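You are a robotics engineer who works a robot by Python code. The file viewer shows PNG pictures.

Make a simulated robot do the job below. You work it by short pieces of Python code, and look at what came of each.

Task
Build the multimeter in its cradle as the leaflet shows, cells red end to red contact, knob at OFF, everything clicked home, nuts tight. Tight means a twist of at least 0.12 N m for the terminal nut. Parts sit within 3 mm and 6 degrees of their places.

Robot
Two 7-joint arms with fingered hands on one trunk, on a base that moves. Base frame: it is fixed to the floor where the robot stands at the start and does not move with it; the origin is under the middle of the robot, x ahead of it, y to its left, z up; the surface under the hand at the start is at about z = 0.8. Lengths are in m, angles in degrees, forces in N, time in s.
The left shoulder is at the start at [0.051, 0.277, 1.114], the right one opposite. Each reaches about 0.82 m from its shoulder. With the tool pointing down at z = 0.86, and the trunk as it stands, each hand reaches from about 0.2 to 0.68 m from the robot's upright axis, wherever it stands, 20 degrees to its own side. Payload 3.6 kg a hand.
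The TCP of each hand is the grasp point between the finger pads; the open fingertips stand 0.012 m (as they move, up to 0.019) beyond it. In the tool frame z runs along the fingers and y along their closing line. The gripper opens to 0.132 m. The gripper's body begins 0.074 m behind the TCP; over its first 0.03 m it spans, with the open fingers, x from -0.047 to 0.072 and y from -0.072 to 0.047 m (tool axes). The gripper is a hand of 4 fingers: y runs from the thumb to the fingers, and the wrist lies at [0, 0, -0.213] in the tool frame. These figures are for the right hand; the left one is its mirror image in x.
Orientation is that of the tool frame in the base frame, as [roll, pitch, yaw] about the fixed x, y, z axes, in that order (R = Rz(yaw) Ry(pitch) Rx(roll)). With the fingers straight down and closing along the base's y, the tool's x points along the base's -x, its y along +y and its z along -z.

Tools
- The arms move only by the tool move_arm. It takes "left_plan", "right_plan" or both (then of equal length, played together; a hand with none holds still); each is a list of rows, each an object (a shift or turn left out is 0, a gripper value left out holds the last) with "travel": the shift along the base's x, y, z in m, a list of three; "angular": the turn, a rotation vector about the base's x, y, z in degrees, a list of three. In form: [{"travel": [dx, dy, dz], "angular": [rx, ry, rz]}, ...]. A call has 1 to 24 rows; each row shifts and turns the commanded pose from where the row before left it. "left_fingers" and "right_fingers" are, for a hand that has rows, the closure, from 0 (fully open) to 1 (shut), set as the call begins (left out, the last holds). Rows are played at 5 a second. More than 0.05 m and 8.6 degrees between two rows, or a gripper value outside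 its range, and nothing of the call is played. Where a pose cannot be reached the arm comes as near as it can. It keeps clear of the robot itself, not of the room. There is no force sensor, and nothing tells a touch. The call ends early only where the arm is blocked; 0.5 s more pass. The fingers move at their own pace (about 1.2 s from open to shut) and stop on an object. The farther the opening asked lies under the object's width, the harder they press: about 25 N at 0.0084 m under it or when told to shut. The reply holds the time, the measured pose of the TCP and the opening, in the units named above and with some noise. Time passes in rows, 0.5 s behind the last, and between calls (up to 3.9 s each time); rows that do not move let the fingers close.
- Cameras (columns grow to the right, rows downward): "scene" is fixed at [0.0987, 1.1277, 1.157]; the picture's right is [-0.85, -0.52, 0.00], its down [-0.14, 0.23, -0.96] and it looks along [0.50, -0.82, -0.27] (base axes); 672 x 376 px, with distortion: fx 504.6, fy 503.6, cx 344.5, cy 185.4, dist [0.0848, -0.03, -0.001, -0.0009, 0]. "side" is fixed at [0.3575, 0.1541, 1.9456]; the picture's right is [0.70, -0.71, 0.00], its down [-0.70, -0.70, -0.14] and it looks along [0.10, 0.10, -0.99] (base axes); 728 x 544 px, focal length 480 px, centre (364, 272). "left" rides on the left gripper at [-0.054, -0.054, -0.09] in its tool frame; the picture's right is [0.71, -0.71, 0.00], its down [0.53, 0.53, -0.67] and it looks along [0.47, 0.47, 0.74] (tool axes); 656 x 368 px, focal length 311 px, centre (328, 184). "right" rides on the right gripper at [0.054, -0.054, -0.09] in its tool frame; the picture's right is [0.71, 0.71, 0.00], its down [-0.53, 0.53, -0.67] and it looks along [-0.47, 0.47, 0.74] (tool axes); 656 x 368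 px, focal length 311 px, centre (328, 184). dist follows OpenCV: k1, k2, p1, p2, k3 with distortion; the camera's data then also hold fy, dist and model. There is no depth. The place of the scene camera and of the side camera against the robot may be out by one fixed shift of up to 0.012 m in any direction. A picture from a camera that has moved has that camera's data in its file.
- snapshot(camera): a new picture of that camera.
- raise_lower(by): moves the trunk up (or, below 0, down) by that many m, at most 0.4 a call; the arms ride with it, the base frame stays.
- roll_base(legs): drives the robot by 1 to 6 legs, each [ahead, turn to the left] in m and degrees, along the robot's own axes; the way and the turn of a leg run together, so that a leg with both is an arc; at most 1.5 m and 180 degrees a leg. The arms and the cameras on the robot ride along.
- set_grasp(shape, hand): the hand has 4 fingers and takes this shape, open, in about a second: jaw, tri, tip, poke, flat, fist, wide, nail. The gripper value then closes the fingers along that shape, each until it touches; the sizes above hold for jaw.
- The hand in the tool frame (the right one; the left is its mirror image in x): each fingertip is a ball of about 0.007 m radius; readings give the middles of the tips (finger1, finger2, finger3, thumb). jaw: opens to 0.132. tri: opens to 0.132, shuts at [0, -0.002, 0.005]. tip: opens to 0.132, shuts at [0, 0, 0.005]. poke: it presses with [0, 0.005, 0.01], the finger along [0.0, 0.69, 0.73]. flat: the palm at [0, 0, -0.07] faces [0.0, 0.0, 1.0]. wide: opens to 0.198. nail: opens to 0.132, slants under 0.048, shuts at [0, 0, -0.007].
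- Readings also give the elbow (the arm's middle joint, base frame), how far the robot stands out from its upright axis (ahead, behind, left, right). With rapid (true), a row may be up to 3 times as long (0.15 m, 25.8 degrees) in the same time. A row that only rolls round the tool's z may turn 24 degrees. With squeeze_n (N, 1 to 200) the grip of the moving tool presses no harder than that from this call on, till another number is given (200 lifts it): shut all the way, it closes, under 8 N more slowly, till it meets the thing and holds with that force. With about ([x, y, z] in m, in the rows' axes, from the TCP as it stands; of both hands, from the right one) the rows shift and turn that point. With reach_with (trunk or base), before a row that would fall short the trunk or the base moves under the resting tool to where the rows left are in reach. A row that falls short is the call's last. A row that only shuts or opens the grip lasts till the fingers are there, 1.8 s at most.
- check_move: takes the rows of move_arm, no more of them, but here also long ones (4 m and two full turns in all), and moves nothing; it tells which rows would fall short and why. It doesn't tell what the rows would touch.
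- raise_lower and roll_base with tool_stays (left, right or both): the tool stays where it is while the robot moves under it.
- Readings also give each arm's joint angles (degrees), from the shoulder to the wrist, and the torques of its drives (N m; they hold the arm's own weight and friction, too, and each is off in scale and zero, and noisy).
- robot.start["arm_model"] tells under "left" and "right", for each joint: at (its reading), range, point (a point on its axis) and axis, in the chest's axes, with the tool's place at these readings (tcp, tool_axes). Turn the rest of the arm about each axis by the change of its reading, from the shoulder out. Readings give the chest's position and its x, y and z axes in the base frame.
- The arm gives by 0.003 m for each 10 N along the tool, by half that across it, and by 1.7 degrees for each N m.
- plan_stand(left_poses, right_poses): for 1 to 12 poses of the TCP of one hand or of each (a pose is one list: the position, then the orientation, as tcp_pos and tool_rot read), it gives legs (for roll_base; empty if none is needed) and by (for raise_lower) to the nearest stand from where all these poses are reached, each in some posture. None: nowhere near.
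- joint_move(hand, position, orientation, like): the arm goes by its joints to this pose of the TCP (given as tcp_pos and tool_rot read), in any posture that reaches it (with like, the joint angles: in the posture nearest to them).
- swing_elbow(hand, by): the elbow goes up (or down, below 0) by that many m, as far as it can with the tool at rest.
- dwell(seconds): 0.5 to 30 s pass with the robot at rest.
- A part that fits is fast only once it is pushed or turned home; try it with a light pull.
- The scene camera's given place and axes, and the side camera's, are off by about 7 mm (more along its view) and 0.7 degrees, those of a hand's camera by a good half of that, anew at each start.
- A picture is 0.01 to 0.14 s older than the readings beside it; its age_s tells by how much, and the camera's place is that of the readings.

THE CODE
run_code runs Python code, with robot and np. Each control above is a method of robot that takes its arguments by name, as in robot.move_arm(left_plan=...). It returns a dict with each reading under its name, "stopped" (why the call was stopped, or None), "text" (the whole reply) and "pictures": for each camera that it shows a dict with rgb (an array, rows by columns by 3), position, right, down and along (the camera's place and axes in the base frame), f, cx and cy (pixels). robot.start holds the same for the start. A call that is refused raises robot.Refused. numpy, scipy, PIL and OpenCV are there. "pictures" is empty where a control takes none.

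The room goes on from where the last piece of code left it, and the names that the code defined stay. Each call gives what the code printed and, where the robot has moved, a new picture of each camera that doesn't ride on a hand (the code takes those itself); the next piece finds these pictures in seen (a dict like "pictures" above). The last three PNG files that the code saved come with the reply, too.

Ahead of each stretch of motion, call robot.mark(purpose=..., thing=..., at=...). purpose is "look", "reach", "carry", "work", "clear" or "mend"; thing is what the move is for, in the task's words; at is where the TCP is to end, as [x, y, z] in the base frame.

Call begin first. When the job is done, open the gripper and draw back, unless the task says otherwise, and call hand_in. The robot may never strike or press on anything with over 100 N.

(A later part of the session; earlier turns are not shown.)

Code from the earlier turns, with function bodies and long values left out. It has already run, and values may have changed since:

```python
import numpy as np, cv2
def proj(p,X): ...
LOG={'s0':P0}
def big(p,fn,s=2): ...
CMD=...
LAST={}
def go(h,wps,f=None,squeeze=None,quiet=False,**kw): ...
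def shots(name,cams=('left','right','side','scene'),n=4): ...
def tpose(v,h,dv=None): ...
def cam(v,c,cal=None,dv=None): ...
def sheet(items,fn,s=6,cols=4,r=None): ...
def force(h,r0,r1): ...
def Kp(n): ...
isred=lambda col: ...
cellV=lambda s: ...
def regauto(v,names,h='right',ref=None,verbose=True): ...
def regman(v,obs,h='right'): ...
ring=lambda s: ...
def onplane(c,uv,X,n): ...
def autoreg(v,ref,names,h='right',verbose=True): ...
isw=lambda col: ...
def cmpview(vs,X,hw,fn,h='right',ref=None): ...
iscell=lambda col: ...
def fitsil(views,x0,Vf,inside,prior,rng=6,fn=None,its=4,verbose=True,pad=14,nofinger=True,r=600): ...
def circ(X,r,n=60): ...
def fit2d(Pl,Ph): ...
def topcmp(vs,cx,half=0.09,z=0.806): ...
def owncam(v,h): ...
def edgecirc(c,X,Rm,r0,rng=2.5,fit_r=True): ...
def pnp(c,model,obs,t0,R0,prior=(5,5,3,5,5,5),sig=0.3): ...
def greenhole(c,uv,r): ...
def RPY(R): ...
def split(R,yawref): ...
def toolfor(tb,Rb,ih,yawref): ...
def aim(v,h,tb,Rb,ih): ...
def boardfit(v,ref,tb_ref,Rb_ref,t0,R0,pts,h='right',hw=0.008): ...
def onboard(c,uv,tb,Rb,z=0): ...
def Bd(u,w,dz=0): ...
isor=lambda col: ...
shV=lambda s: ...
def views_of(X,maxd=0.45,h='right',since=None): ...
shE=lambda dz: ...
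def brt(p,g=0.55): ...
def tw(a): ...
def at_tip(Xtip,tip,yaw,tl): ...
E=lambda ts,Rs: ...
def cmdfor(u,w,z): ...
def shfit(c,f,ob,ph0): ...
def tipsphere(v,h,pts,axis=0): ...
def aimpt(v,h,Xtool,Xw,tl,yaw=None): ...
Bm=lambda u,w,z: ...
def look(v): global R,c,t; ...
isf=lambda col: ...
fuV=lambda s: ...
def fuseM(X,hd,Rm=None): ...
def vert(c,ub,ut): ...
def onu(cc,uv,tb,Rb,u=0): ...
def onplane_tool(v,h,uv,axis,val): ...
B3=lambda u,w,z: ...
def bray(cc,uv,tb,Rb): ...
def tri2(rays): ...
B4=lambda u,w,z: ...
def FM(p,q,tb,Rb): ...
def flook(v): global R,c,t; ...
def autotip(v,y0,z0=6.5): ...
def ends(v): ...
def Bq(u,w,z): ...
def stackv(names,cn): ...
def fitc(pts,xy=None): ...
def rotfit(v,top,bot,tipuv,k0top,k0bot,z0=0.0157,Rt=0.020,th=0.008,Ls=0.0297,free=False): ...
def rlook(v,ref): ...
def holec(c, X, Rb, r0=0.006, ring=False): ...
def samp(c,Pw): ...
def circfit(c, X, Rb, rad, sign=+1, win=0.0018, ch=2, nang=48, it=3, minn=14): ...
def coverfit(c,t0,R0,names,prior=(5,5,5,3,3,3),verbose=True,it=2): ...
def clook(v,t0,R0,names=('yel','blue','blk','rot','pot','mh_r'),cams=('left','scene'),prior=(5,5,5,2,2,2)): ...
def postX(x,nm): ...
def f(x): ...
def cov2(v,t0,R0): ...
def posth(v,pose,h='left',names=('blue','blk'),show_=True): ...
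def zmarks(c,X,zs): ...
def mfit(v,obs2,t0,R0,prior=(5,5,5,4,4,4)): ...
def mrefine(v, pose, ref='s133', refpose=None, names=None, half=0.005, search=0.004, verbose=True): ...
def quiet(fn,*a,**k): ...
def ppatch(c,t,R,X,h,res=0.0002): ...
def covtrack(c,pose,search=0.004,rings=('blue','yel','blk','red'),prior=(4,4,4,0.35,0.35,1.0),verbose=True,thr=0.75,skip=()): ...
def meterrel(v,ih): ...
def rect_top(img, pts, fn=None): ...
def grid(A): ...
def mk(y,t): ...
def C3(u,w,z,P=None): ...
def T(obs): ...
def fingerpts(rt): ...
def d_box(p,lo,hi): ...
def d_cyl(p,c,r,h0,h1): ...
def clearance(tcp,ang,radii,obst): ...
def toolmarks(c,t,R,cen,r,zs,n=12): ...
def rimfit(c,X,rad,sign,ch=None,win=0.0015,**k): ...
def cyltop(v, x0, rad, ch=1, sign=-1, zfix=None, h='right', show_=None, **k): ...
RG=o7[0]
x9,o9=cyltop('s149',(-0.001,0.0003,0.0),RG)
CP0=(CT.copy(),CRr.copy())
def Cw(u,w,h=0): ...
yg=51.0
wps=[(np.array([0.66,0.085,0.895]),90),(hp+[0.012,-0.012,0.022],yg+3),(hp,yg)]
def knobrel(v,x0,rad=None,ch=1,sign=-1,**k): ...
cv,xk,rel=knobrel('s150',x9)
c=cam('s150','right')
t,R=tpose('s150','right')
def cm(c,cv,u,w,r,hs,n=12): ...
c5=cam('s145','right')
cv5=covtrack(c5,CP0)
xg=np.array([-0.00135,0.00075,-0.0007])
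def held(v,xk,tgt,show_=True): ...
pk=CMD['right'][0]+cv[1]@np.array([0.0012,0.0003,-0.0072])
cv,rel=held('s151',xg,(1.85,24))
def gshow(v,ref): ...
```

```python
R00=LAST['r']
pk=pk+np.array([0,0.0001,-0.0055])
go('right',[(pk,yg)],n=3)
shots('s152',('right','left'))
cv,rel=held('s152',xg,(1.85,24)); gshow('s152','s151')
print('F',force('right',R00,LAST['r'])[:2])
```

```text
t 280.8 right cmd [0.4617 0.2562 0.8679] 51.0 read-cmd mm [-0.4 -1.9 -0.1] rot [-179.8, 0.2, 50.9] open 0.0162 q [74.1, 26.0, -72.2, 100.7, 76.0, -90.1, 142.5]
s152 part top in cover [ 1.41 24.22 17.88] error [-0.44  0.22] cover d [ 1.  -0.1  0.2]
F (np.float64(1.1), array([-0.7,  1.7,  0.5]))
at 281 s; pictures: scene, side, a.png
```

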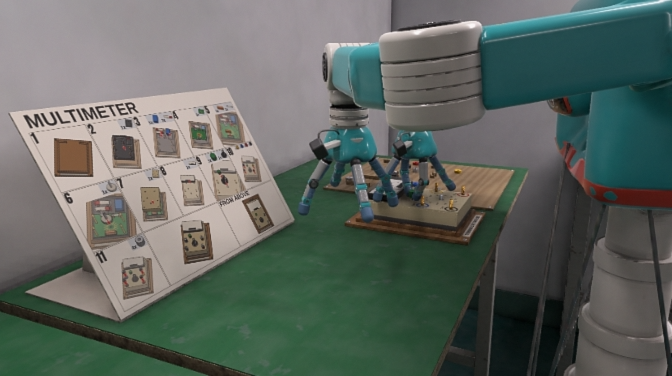

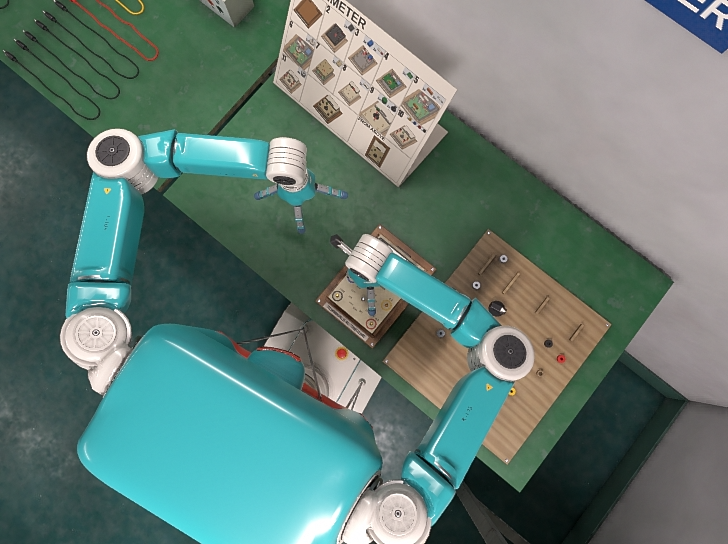

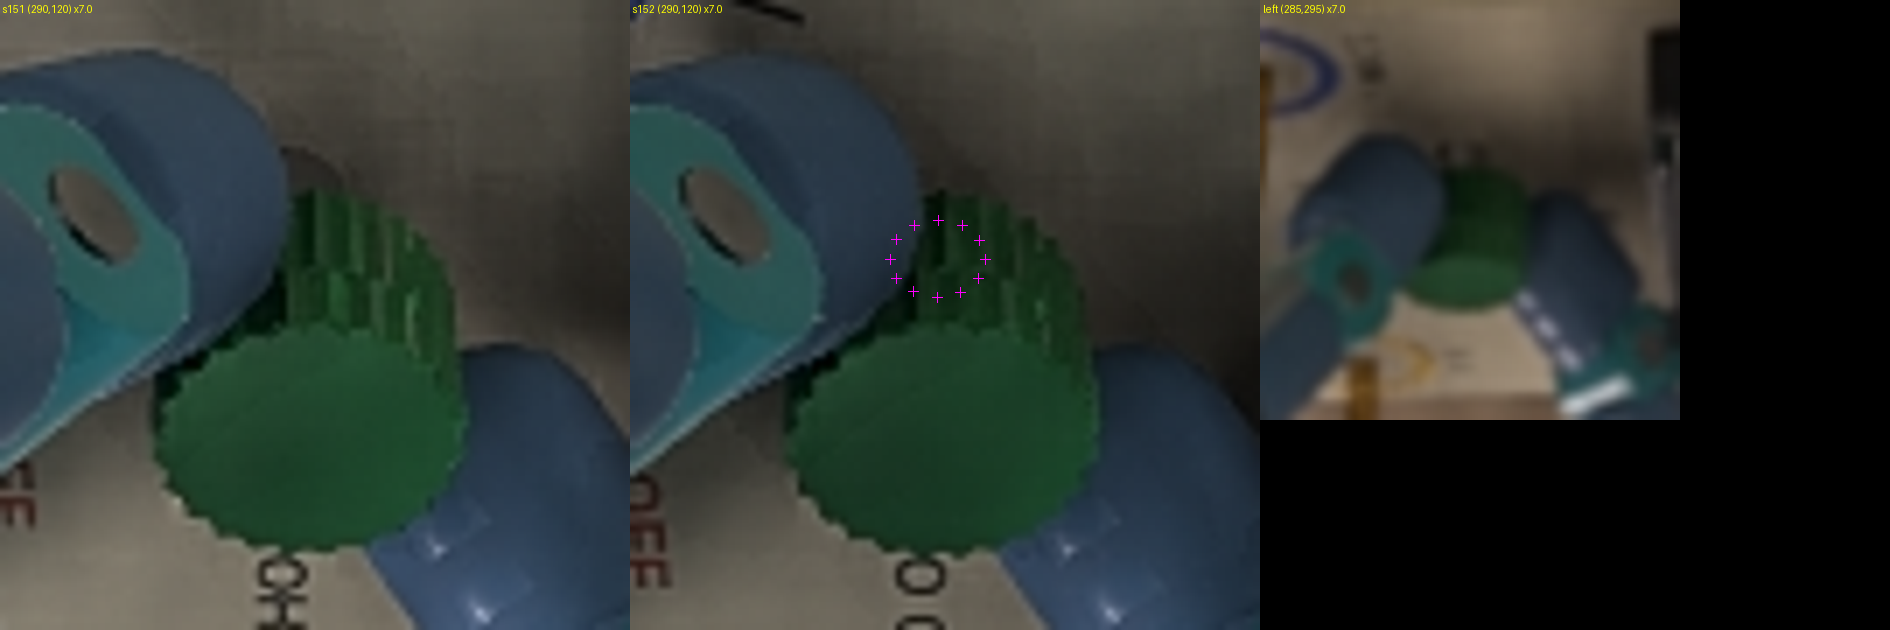

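```python
pk=pk+np.array([0,0,-0.006])
robot.mark(purpose='work',thing='green knob (press home)',at=pk.tolist())
go('right',[(pk,yg)],n=4)
shots('s153',('right','left'))
cv,rel=held('s153',xg,(1.85,24)); gshow('s153','s152')
print('F',force('right',R00,LAST['r'])[:2],LAST['r']['right_fingertips'])
sheet([(cam(vn,'left'),(255,295,345,355),[],vn) for vn in ('s146','s152','s153')],'b.png',s=7,cols=3)
```

```text
t 281.9 right cmd [0.4617 0.2562 0.8619] 51.0 read-cmd mm [-1.5 -1.5  1.2] rot [-179.8, -0.1, 50.9] open 0.0164 q [73.7, 25.7, -72.5, 100.2, 75.4, -89.7, 142.3]
s153 part top in cover [ 0.34 25.07 13.74] error [-1.51  1.07] cover d [1.4 0.6 0.1]
F (np.float64(6.7), array([-1.1,  2.3,  5.8])) [[0.0761, 0.0002, 0.0037], [0.0001, 0.0127, 0.0037], [-0.0845, 0.0002, 0.0003], [0.0006, -0.0117, 0.0039]]
at 282 s; pictures: scene, side, a.png, b.png
```

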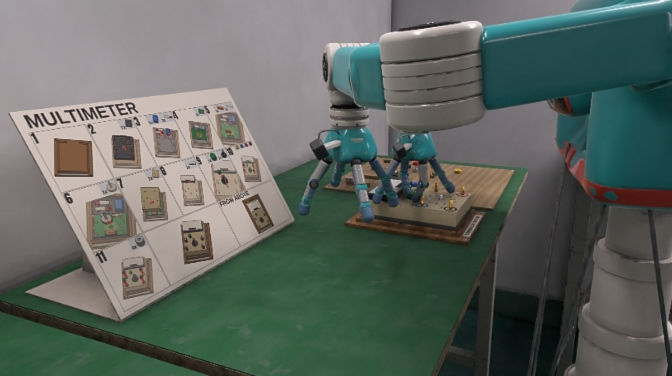

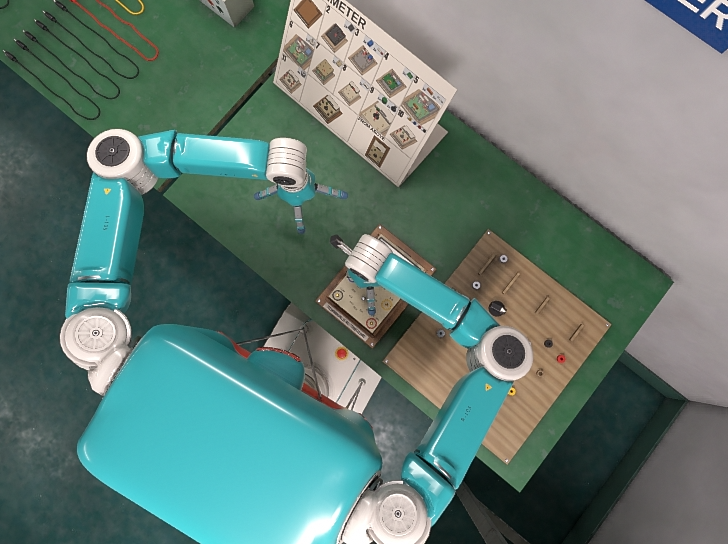

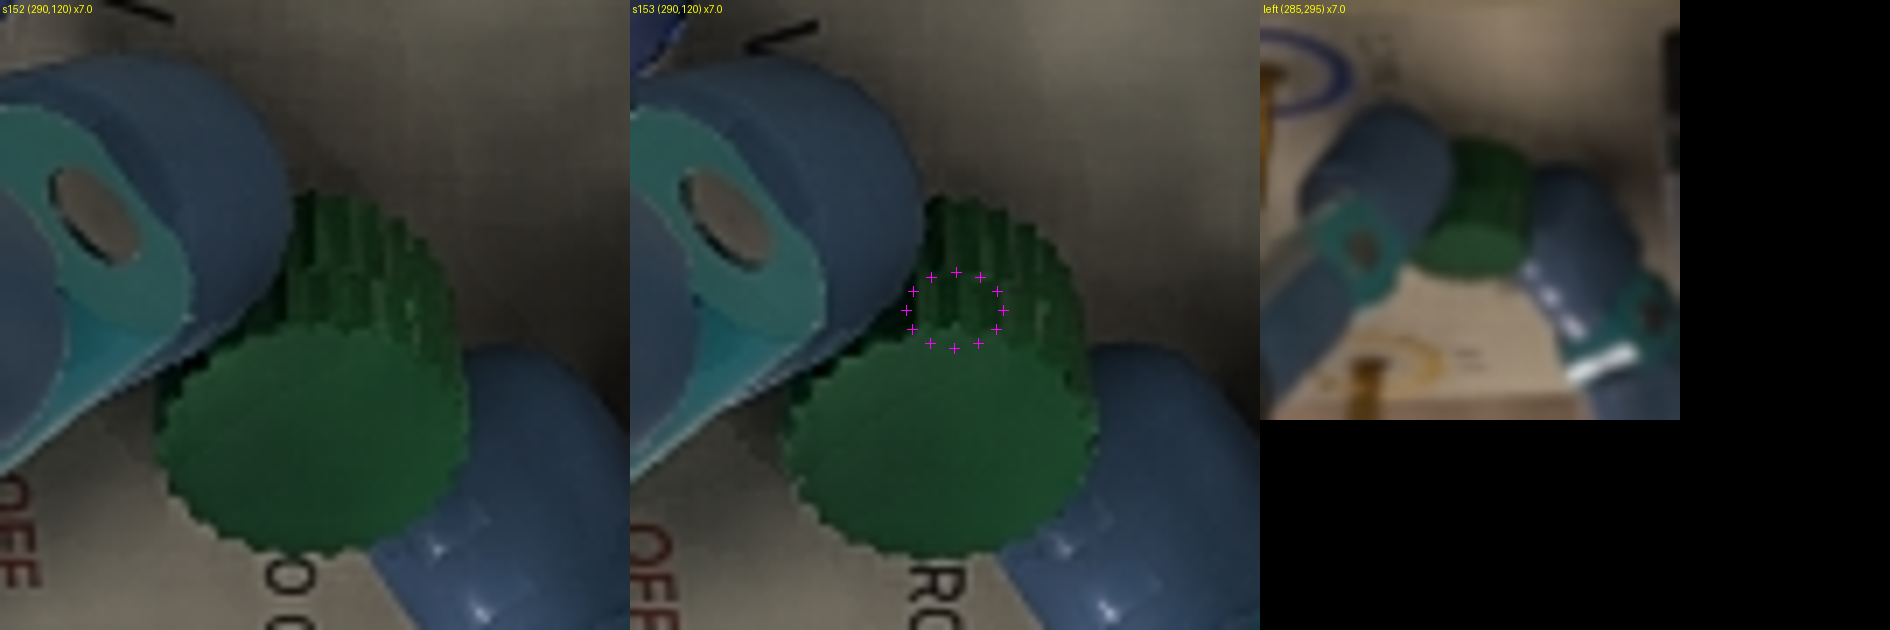

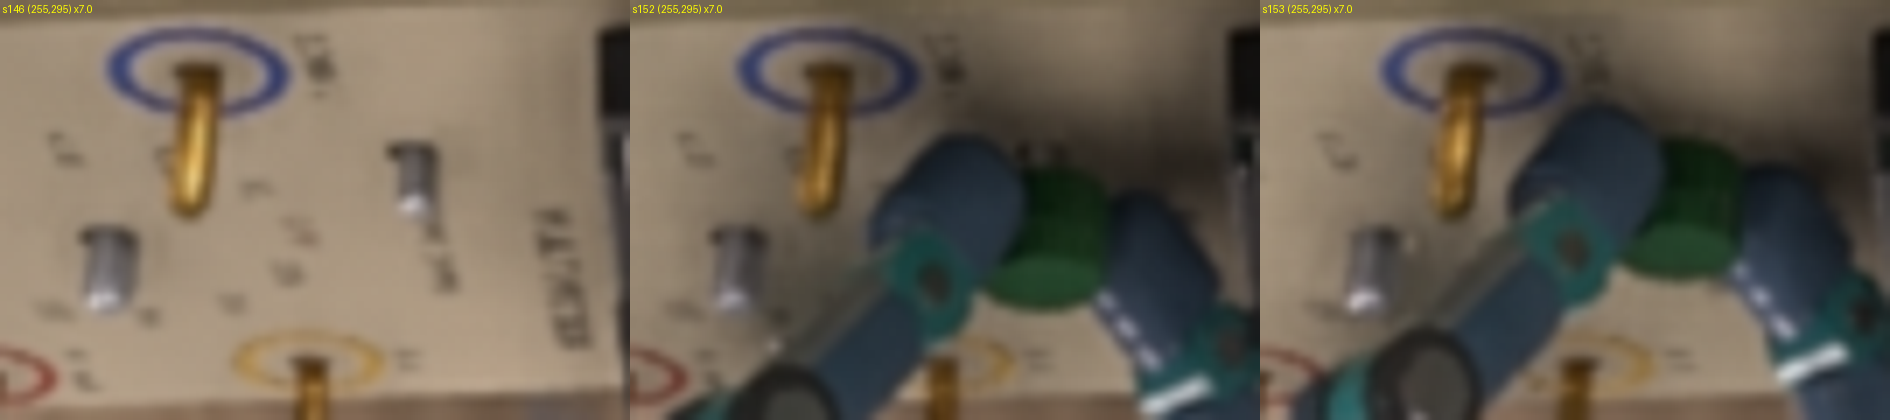

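```python
pk=pk+np.array([0,0,-0.004])
go('right',[(pk,yg)],n=3)
shots('s154',('right','left'))
cv,rel=held('s154',xg,(1.85,24)); gshow('s154','s153')
print('F',force('right',R00,LAST['r'])[:2],LAST['r']['right_fingertips'])
sheet([(cam(vn,'left'),(255,295,345,355),[],vn) for vn in ('s153','s154')],'b.png',s=10,cols=3)
```

```text
t 282.7 right cmd [0.4617 0.2562 0.8579] 51.0 read-cmd mm [-1.6 -1.3  4.9] rot [-179.8, -0.2, 50.9] open 0.0167 q [73.6, 25.7, -72.4, 100.2, 75.3, -89.6, 142.2]
s154 part top in cover [ 0.19 25.22 13.45] error [-1.66  1.22] cover d [1.1 0.4 0. ]
F (np.float64(16.9), array([ 0.3, -2.4, 18.1])) [[0.0761, 0.0002, 0.0037], [0.0001, 0.0127, 0.0037], [-0.0845, 0.0002, 0.0003], [-0.0001, -0.0107, 0.0039]]
at 283 s; pictures: scene, side, a.png, b.png
```

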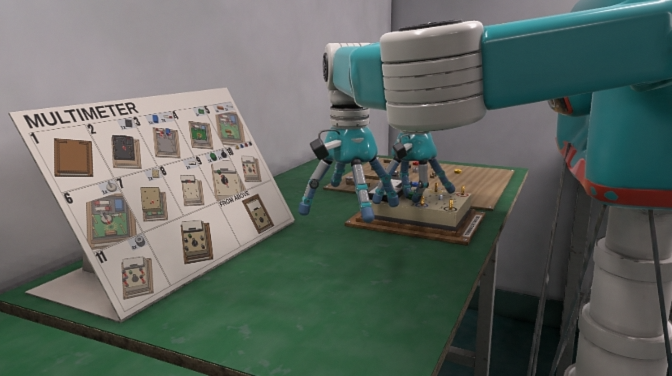

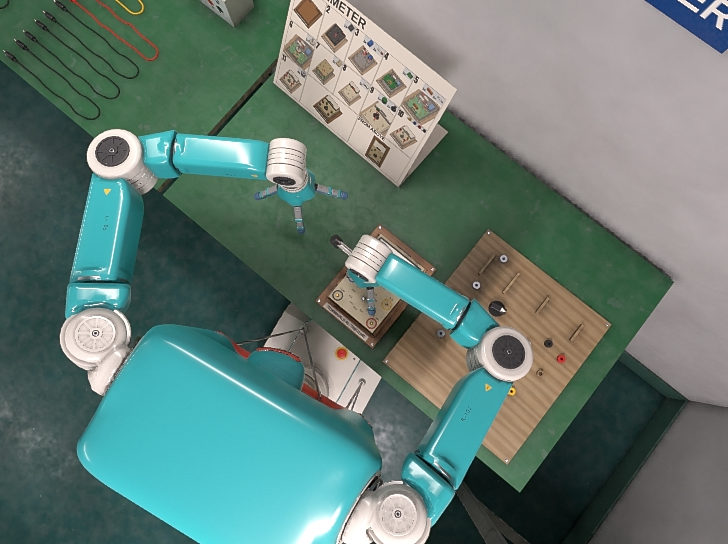

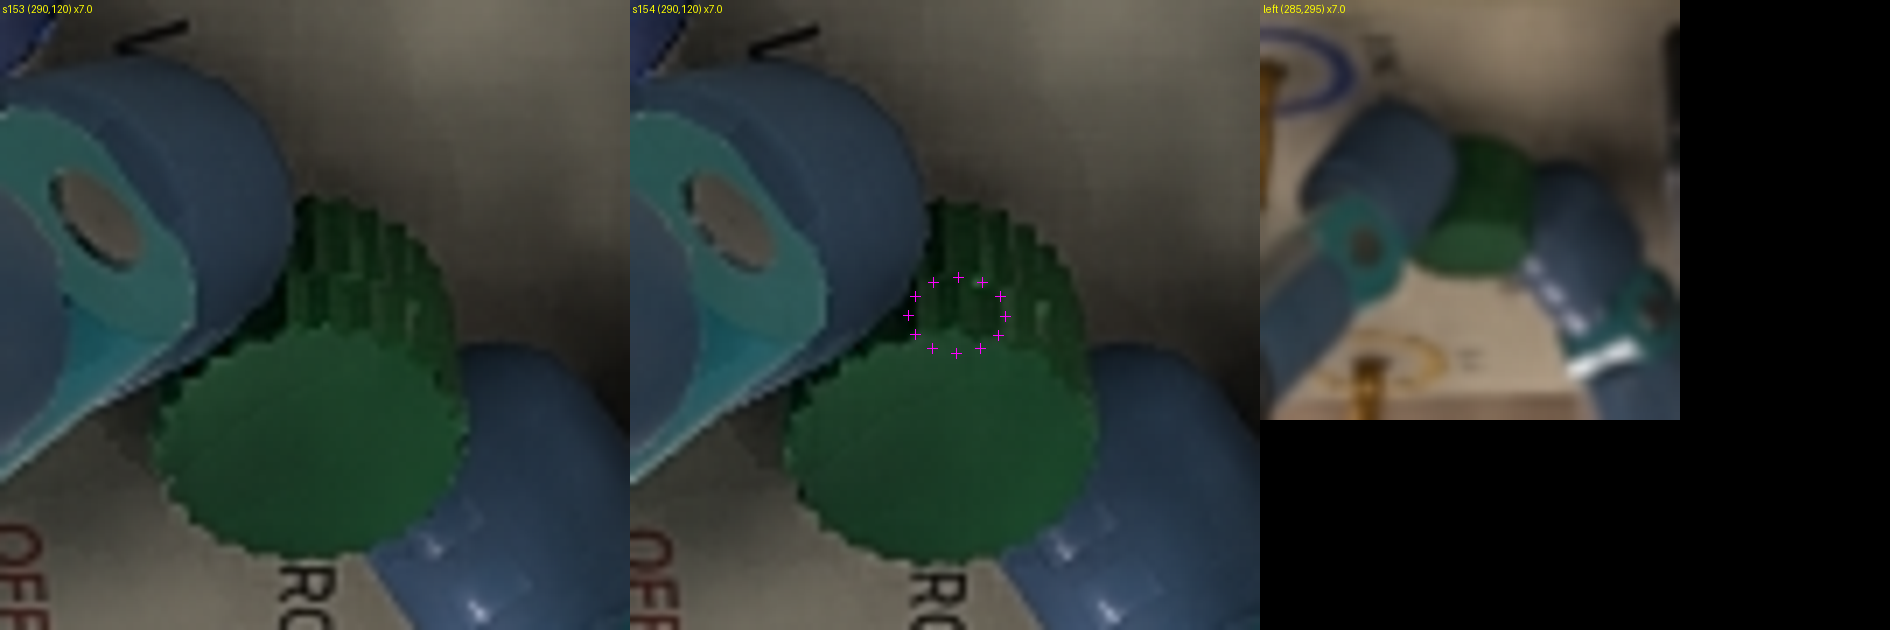

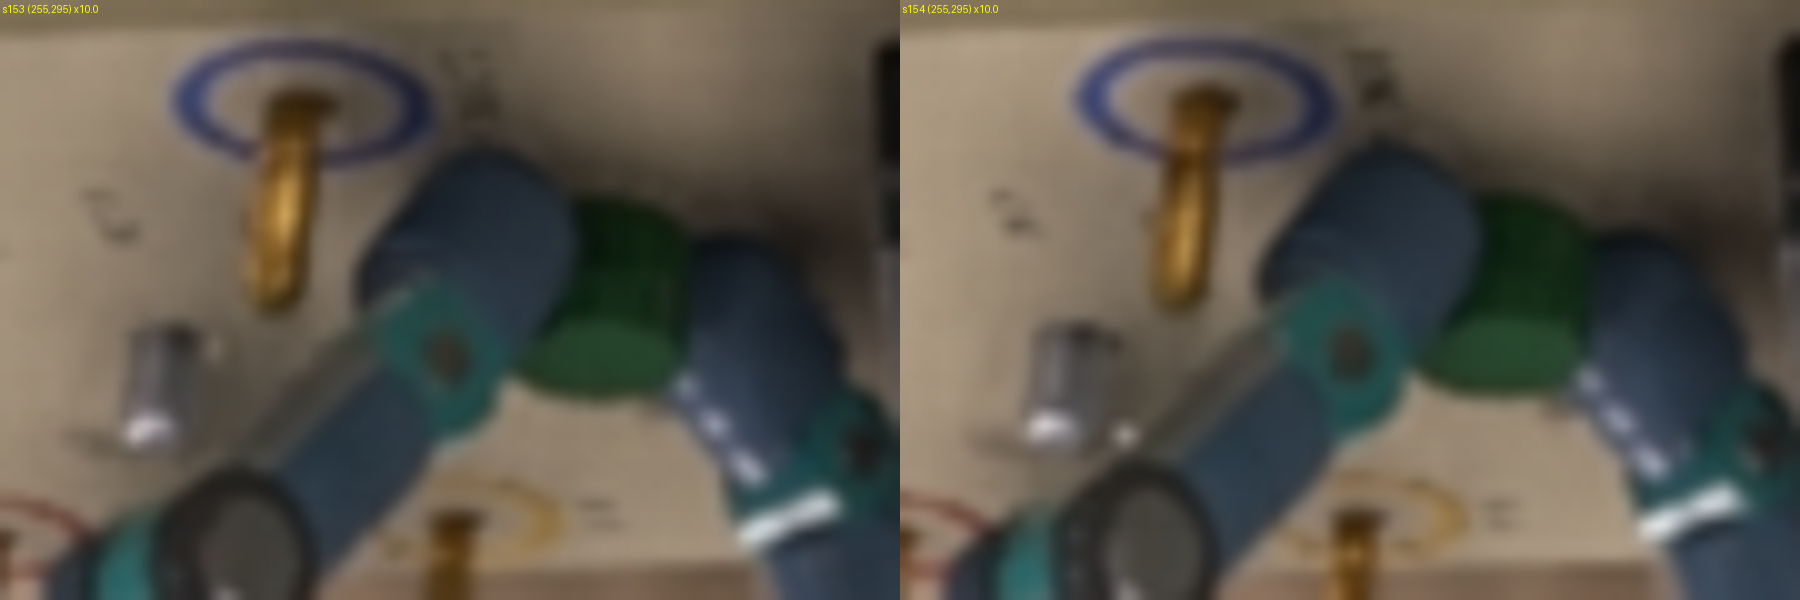

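```python
pp=pk+np.array([0,0,0.0085])
robot.mark(purpose='work',thing='green knob (light pull)',at=pp.tolist())
go('right',[(pp,yg)],n=4)
shots('s155',('right','left','scene'))
cv,rel=held('s155',xg,(1.85,24)); gshow('s155','s154')
print('F',force('right',R00,LAST['r'])[:2],LAST['r']['right_fingertips'])
sheet([(cam(vn,'left'),(255,295,345,355),[],vn) for vn in ('s154','s155')],'b.png',s=10,cols=3)
```

```text
t 283.9 right cmd [0.4617 0.2562 0.8664] 51.0 read-cmd mm [ 0.5 -1.3 -0.3] rot [179.7, 0.1, 50.9] open 0.0165 q [73.9, 25.7, -72.4, 100.3, 75.6, -90.2, 142.4]
s155 part top in cover [ 0.85 24.55 15.34] error [-1.    0.55] cover d [ 1.9 -0.   0.8]
F (np.float64(-1.7), array([-0.8,  3.1, -3.1])) [[0.0761, 0.0002, 0.0037], [-0.0003, 0.012, 0.0034], [-0.0845, 0.0002, 0.0003], [0.0003, -0.0117, 0.0037]]
at 284 s; pictures: scene, side, a.png, b.png
```

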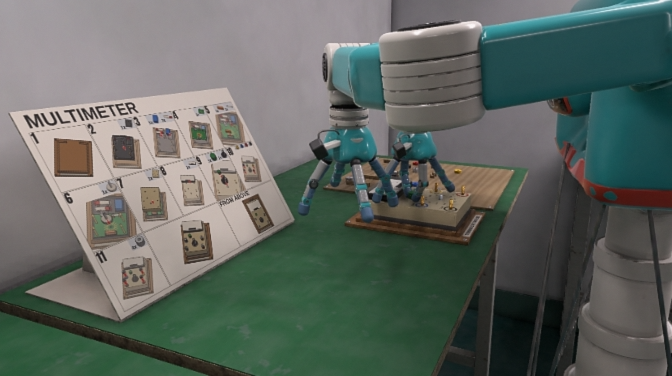

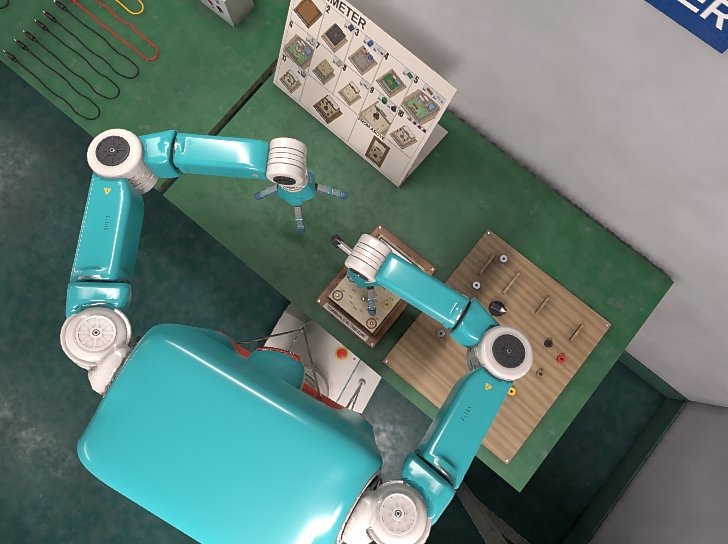

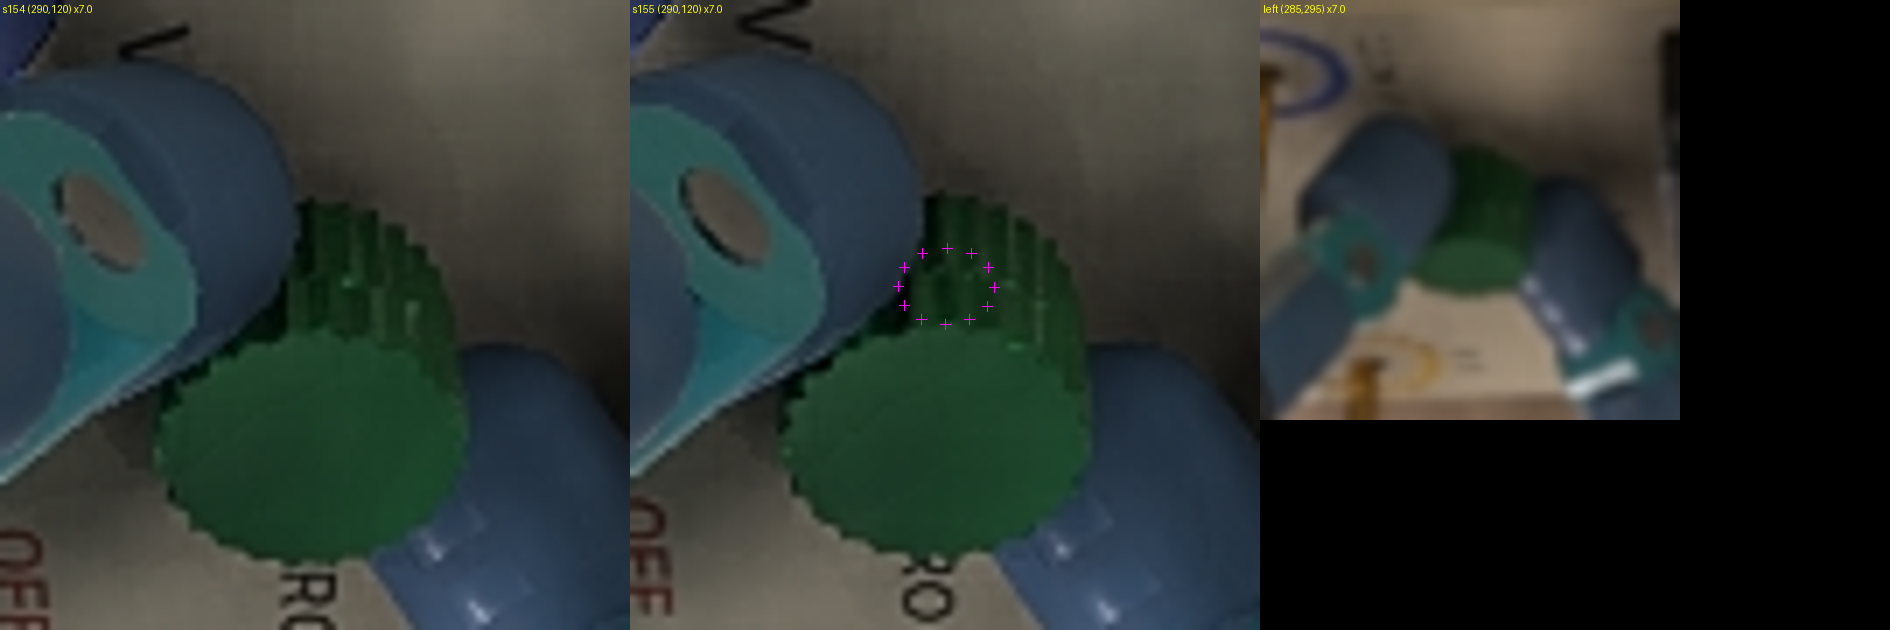

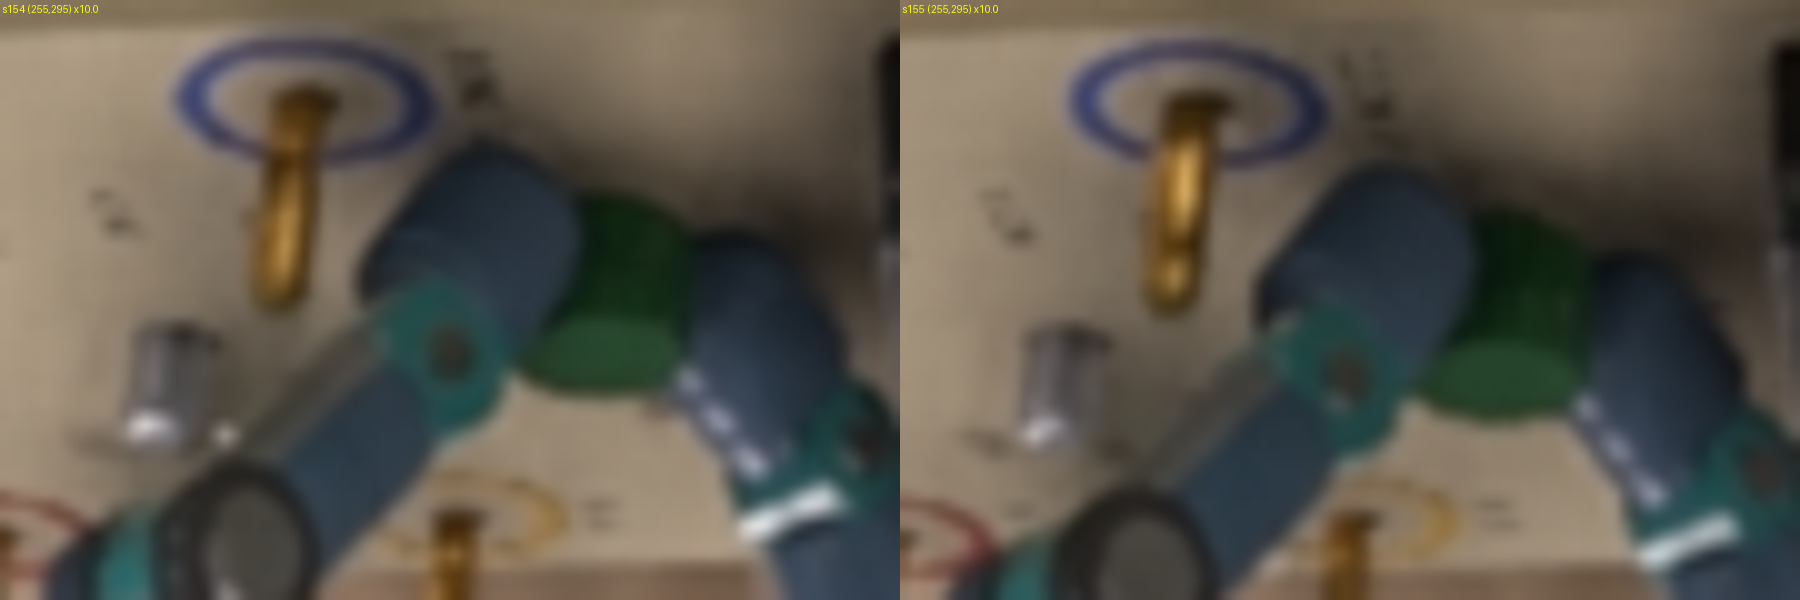

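```python
def shift(ref,cur,box,s=8,rng=3):
    x0,y0,x1,y1=box
    A=cv2.resize(ref[y0:y1,x0:x1].astype(np.float32),None,fx=s,fy=s,interpolation=cv2.INTER_CUBIC)
    B=cv2.resize(cur[y0-rng:y1+rng,x0-rng:x1+rng].astype(np.float32),None,fx=s,fy=s,interpolation=cv2.INTER_CUBIC)
    m=cv2.matchTemplate(B,A,cv2.TM_CCOEFF_NORMED); j,i=np.unravel_index(m.argmax(),m.shape)
    return np.round([i/s-rng,j/s-rng],2),round(float(m.max()),2)
ref=LOG['s146']['left']['rgb']
for vn in ['s150','s151','s152','s153','s154','s155']:
    cur=LOG[vn]['left']['rgb']
    print(vn,'ring',shift(ref,cur,(270,296,296,304)),'posttip',shift(ref,cur,(276,319,288,329)),'rotor tip',shift(ref,cur,(264,333,275,342)),'cr_fl',shift(ref,cur,(420,233,433,246)),'meter',shift(ref,cur,(395,292,410,315)))
sheet([(cam(vn,'left'),(258,318,284,346),[],vn) for vn in ('s146','s150','s152','s153','s154','s155')],'a.png',s=12,cols=6)
```

```text
s150 ring (array([0.25, 0.  ]), 0.89) posttip (array([-0.25,  0.25]), 0.65) rotor tip (array([-0.12,  0.25]), 0.89) cr_fl (array([0.25, 0.  ]), 0.96) meter (array([0.  , 0.38]), 0.98)
s151 ring (array([0.25, 0.  ]), 0.84) posttip (array([0.  , 0.12]), 0.82) rotor tip (array([-0.12,  0.12]), 0.89) cr_fl (array([0., 0.]), 0.99) meter (array([-0.12,  0.38]), 0.99)
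s152 ring (array([0.25, 0.  ]), 0.78) posttip (array([0.  , 0.25]), 0.79) rotor tip (array([-0.25, -0.12]), 0.82) cr_fl (array([0., 0.]), 0.99) meter (array([-0.12,  0.25]), 0.99)
s153 ring (array([2.38, 0.  ]), 0.7) posttip (array([0.38, 0.12]), 0.76) rotor tip (array([ 0.38, -0.25]), 0.74) cr_fl (array([0.38, 0.25]), 0.97) meter (array([2.12, 0.38]), 0.98)
s154 ring (array([ 2.62, -0.25]), 0.68) posttip (array([ 0.75, -0.12]), 0.86) rotor tip (array([ 0.62, -0.38]), 0.7) cr_fl (array([0.75, 0.  ]), 0.99) meter (array([2.5, 0. ]), 0.99)
s155 ring (array([1.75, 0.12]), 0.74) posttip (array([0., 1.]), 0.77) rotor tip (array([-0.25,  0.  ]), 0.8) cr_fl (array([0.  , 0.25]), 0.98) meter (array([1.62, 0.62]), 0.98)
at 284 s; pictures: a.png
```

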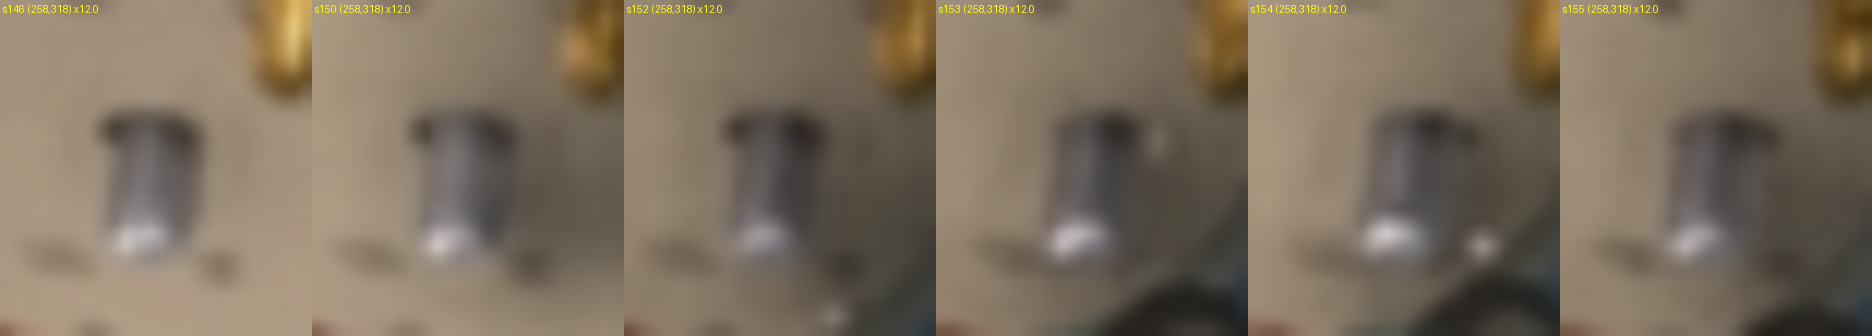

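```python
ks=list(LOG.keys())
for vn in ks[ks.index('s11'):ks.index('s56')]:
    L_=LOG[vn]; 
    if 'cmd' in L_ and 'r' in L_:
        cm_=L_['cmd']['right']; r_=L_['r']
        print(vn,round(r_['t'],1) if 't' in r_ else '',np.round(cm_[0],4),round(float(cm_[2])),'dz',round((r_['right_tcp_pos'][2]-cm_[0][2])*1000,1),r_['right_opening'],r_['right_shape'])
```

```text
s11 30.1 [ 0.46 -0.12  0.95] 135 dz 1.3 0.0441 tip
s12 33.0 [ 0.4515 -0.2135  0.855 ] 55 dz -0.4 0.04 tip
s13 34.5 [ 0.4719 -0.1903  0.8225] 52 dz -1.6 0.0356 tip
s14 35.8 [ 0.4719 -0.1903  0.8225] 52 dz -1.4 0.02 tip
s15 40.2 [0.5197 0.1998 0.848 ] 186 dz -1.5 0.02 tip
s16 41.6 [0.4623 0.2356 0.831 ] 200 dz -2.6 0.02 tip
s17 42.8 [0.4623 0.2356 0.823 ] 200 dz 4.1 0.0209 tip
s18 43.7 [0.4623 0.2356 0.818 ] 200 dz 7.9 0.0219 tip
s19_0 44.6 [0.4623 0.2356 0.813 ] 200 dz 11.4 0.0233 tip
s19_1 45.6 [0.4623 0.2356 0.808 ] 200 dz 15.4 0.0245 tip
s20 47.6 [0.5197 0.2022 0.842 ] 186 dz 0.3 0.0238 tip
s21 49.0 [0.5195 0.2016 0.826 ] 187 dz 5.5 0.0238 tip
s22 49.9 [0.5195 0.2016 0.82  ] 187 dz 11.2 0.0241 tip
s23 52.1 [0.5195 0.2016 0.852 ] 187 dz 0.5 0.0339 tip
s24 53.2 [0.5195 0.2016 0.843 ] 187 dz -0.1 0.0094 tip
s25 55.3 [0.5195 0.2016 0.829 ] 187 dz 11.5 0.0002 tip
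s26 59.6 [0.5195 0.2016 0.8305] 187 dz 0.2 0.0206 tip
s27 60.8 [0.5195 0.2016 0.8365] 187 dz -0.9 0.0205 tip
s28 61.8 [0.5195 0.2016 0.846 ] 187 dz 0.1 0.0205 tip
s29 63.8 [0.5202 0.201  0.82  ] 187 dz 10.2 0.0221 tip
s30 65.9 [0.5202 0.201  0.833 ] 187 dz -0.2 0.02 tip
s31 68.2 [0.5202 0.201  0.846 ] 187 dz -1.5 0.0332 tip
s32 71.3 [0.5202 0.201  0.826 ] 187 dz 14.0 0.0001 tip
s33 75.3 [0.5202 0.201  0.8305] 187 dz -0.5 0.0245 tip
s34 76.1 [0.5202 0.201  0.8335] 187 dz -0.1 0.0245 tip
s35 79.7 [0.432 0.043 0.85 ] 187 dz -0.9 0.0328 tip
s36 81.0 [0.434  0.0439 0.8182] 185 dz 0.3 0.0274 tip
s37 85.1 [0.5293 0.2627 0.846 ] 276 dz -1.8 0.0101 tip
s38 86.6 [0.5282 0.2606 0.8295] 275 dz -1.5 0.01 tip
s39 87.2 [0.5284 0.2619 0.8295] 275 dz -0.7 0.01 tip
s40 88.3 [0.5284 0.2619 0.846 ] 275 dz 0.0 0.017 tip
s41 89.4 [0.5296 0.2584 0.841 ] 276 dz 0.0 0.0001 tip
s42 91.0 [0.5296 0.2584 0.827 ] 276 dz 10.0 0.0001 tip
s43 95.1 [0.5296 0.2584 0.829 ] 276 dz -2.2 0.0089 tip
s44 95.8 [0.5296 0.2584 0.833 ] 276 dz -1.7 0.0092 tip
s45 96.5 [0.5296 0.2584 0.843 ] 276 dz -0.5 0.0092 tip
s46 98.0 [0.5294 0.2589 0.83  ] 276 dz -0.6 0.0092 tip
s47 99.0 [0.5294 0.2589 0.822 ] 276 dz 3.2 0.01 tip
s48 99.8 [0.5294 0.2589 0.83  ] 276 dz 0.1 0.0091 tip
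s49 105.4 [ 0.597  -0.0717  0.855 ] 186 dz -1.8 0.0171 tip
s50 106.7 [ 0.5991 -0.0721  0.8212] 186 dz -0.9 0.0221 tip
s51 111.9 [0.501  0.2612 0.846 ] 103 dz 1.4 0.0103 tip
s52 113.0 [0.5    0.2625 0.8261] 102 dz 0.4 0.0102 tip
s53 113.4 [0.5    0.2625 0.8231] 102 dz 3.2 0.0103 tip
s54 116.1 [0.5    0.2525 0.895 ] 110 dz 0.9 0.019 tip
s55 120.0 [ 0.4997 -0.041   0.838 ] 108 dz -0.8 0.027 jaw
at 284 s; pictures: none, as the robot has not moved
```

```python
yg2=yg-7
robot.mark(purpose='mend',thing='green knob (lift clear, press again)',at=(pp-[0,0,0.004]).tolist())
pl_=pp+np.array([0.0,0,0.0065])
go('right',[(pl_,yg2)],n=3)
shots('s156',('right','left'))
cv,rel=held('s156',xg,(0.6,24.4)); gshow('s156','s155')
sheet([(cam(vn,'left'),(255,295,345,355),[],vn) for vn in ('s155','s156')],'b.png',s=10,cols=3)
big(cam('s156','right'),'c.png',2)
```

```text
t 284.8 right cmd [0.4617 0.2562 0.8729] 44.0 read-cmd mm [-0.  -2.5 -0.1] rot [179.9, 0.2, 44.0] open 0.0165 q [74.0, 25.7, -71.1, 100.5, 76.0, -91.5, 149.3]
s156 part top in cover [ 0.34 24.62 22.8 ] error [-0.26  0.22] cover d [ 1.9 -0.   0.4]
at 285 s; pictures: scene, side, a.png, b.png, c.png
```

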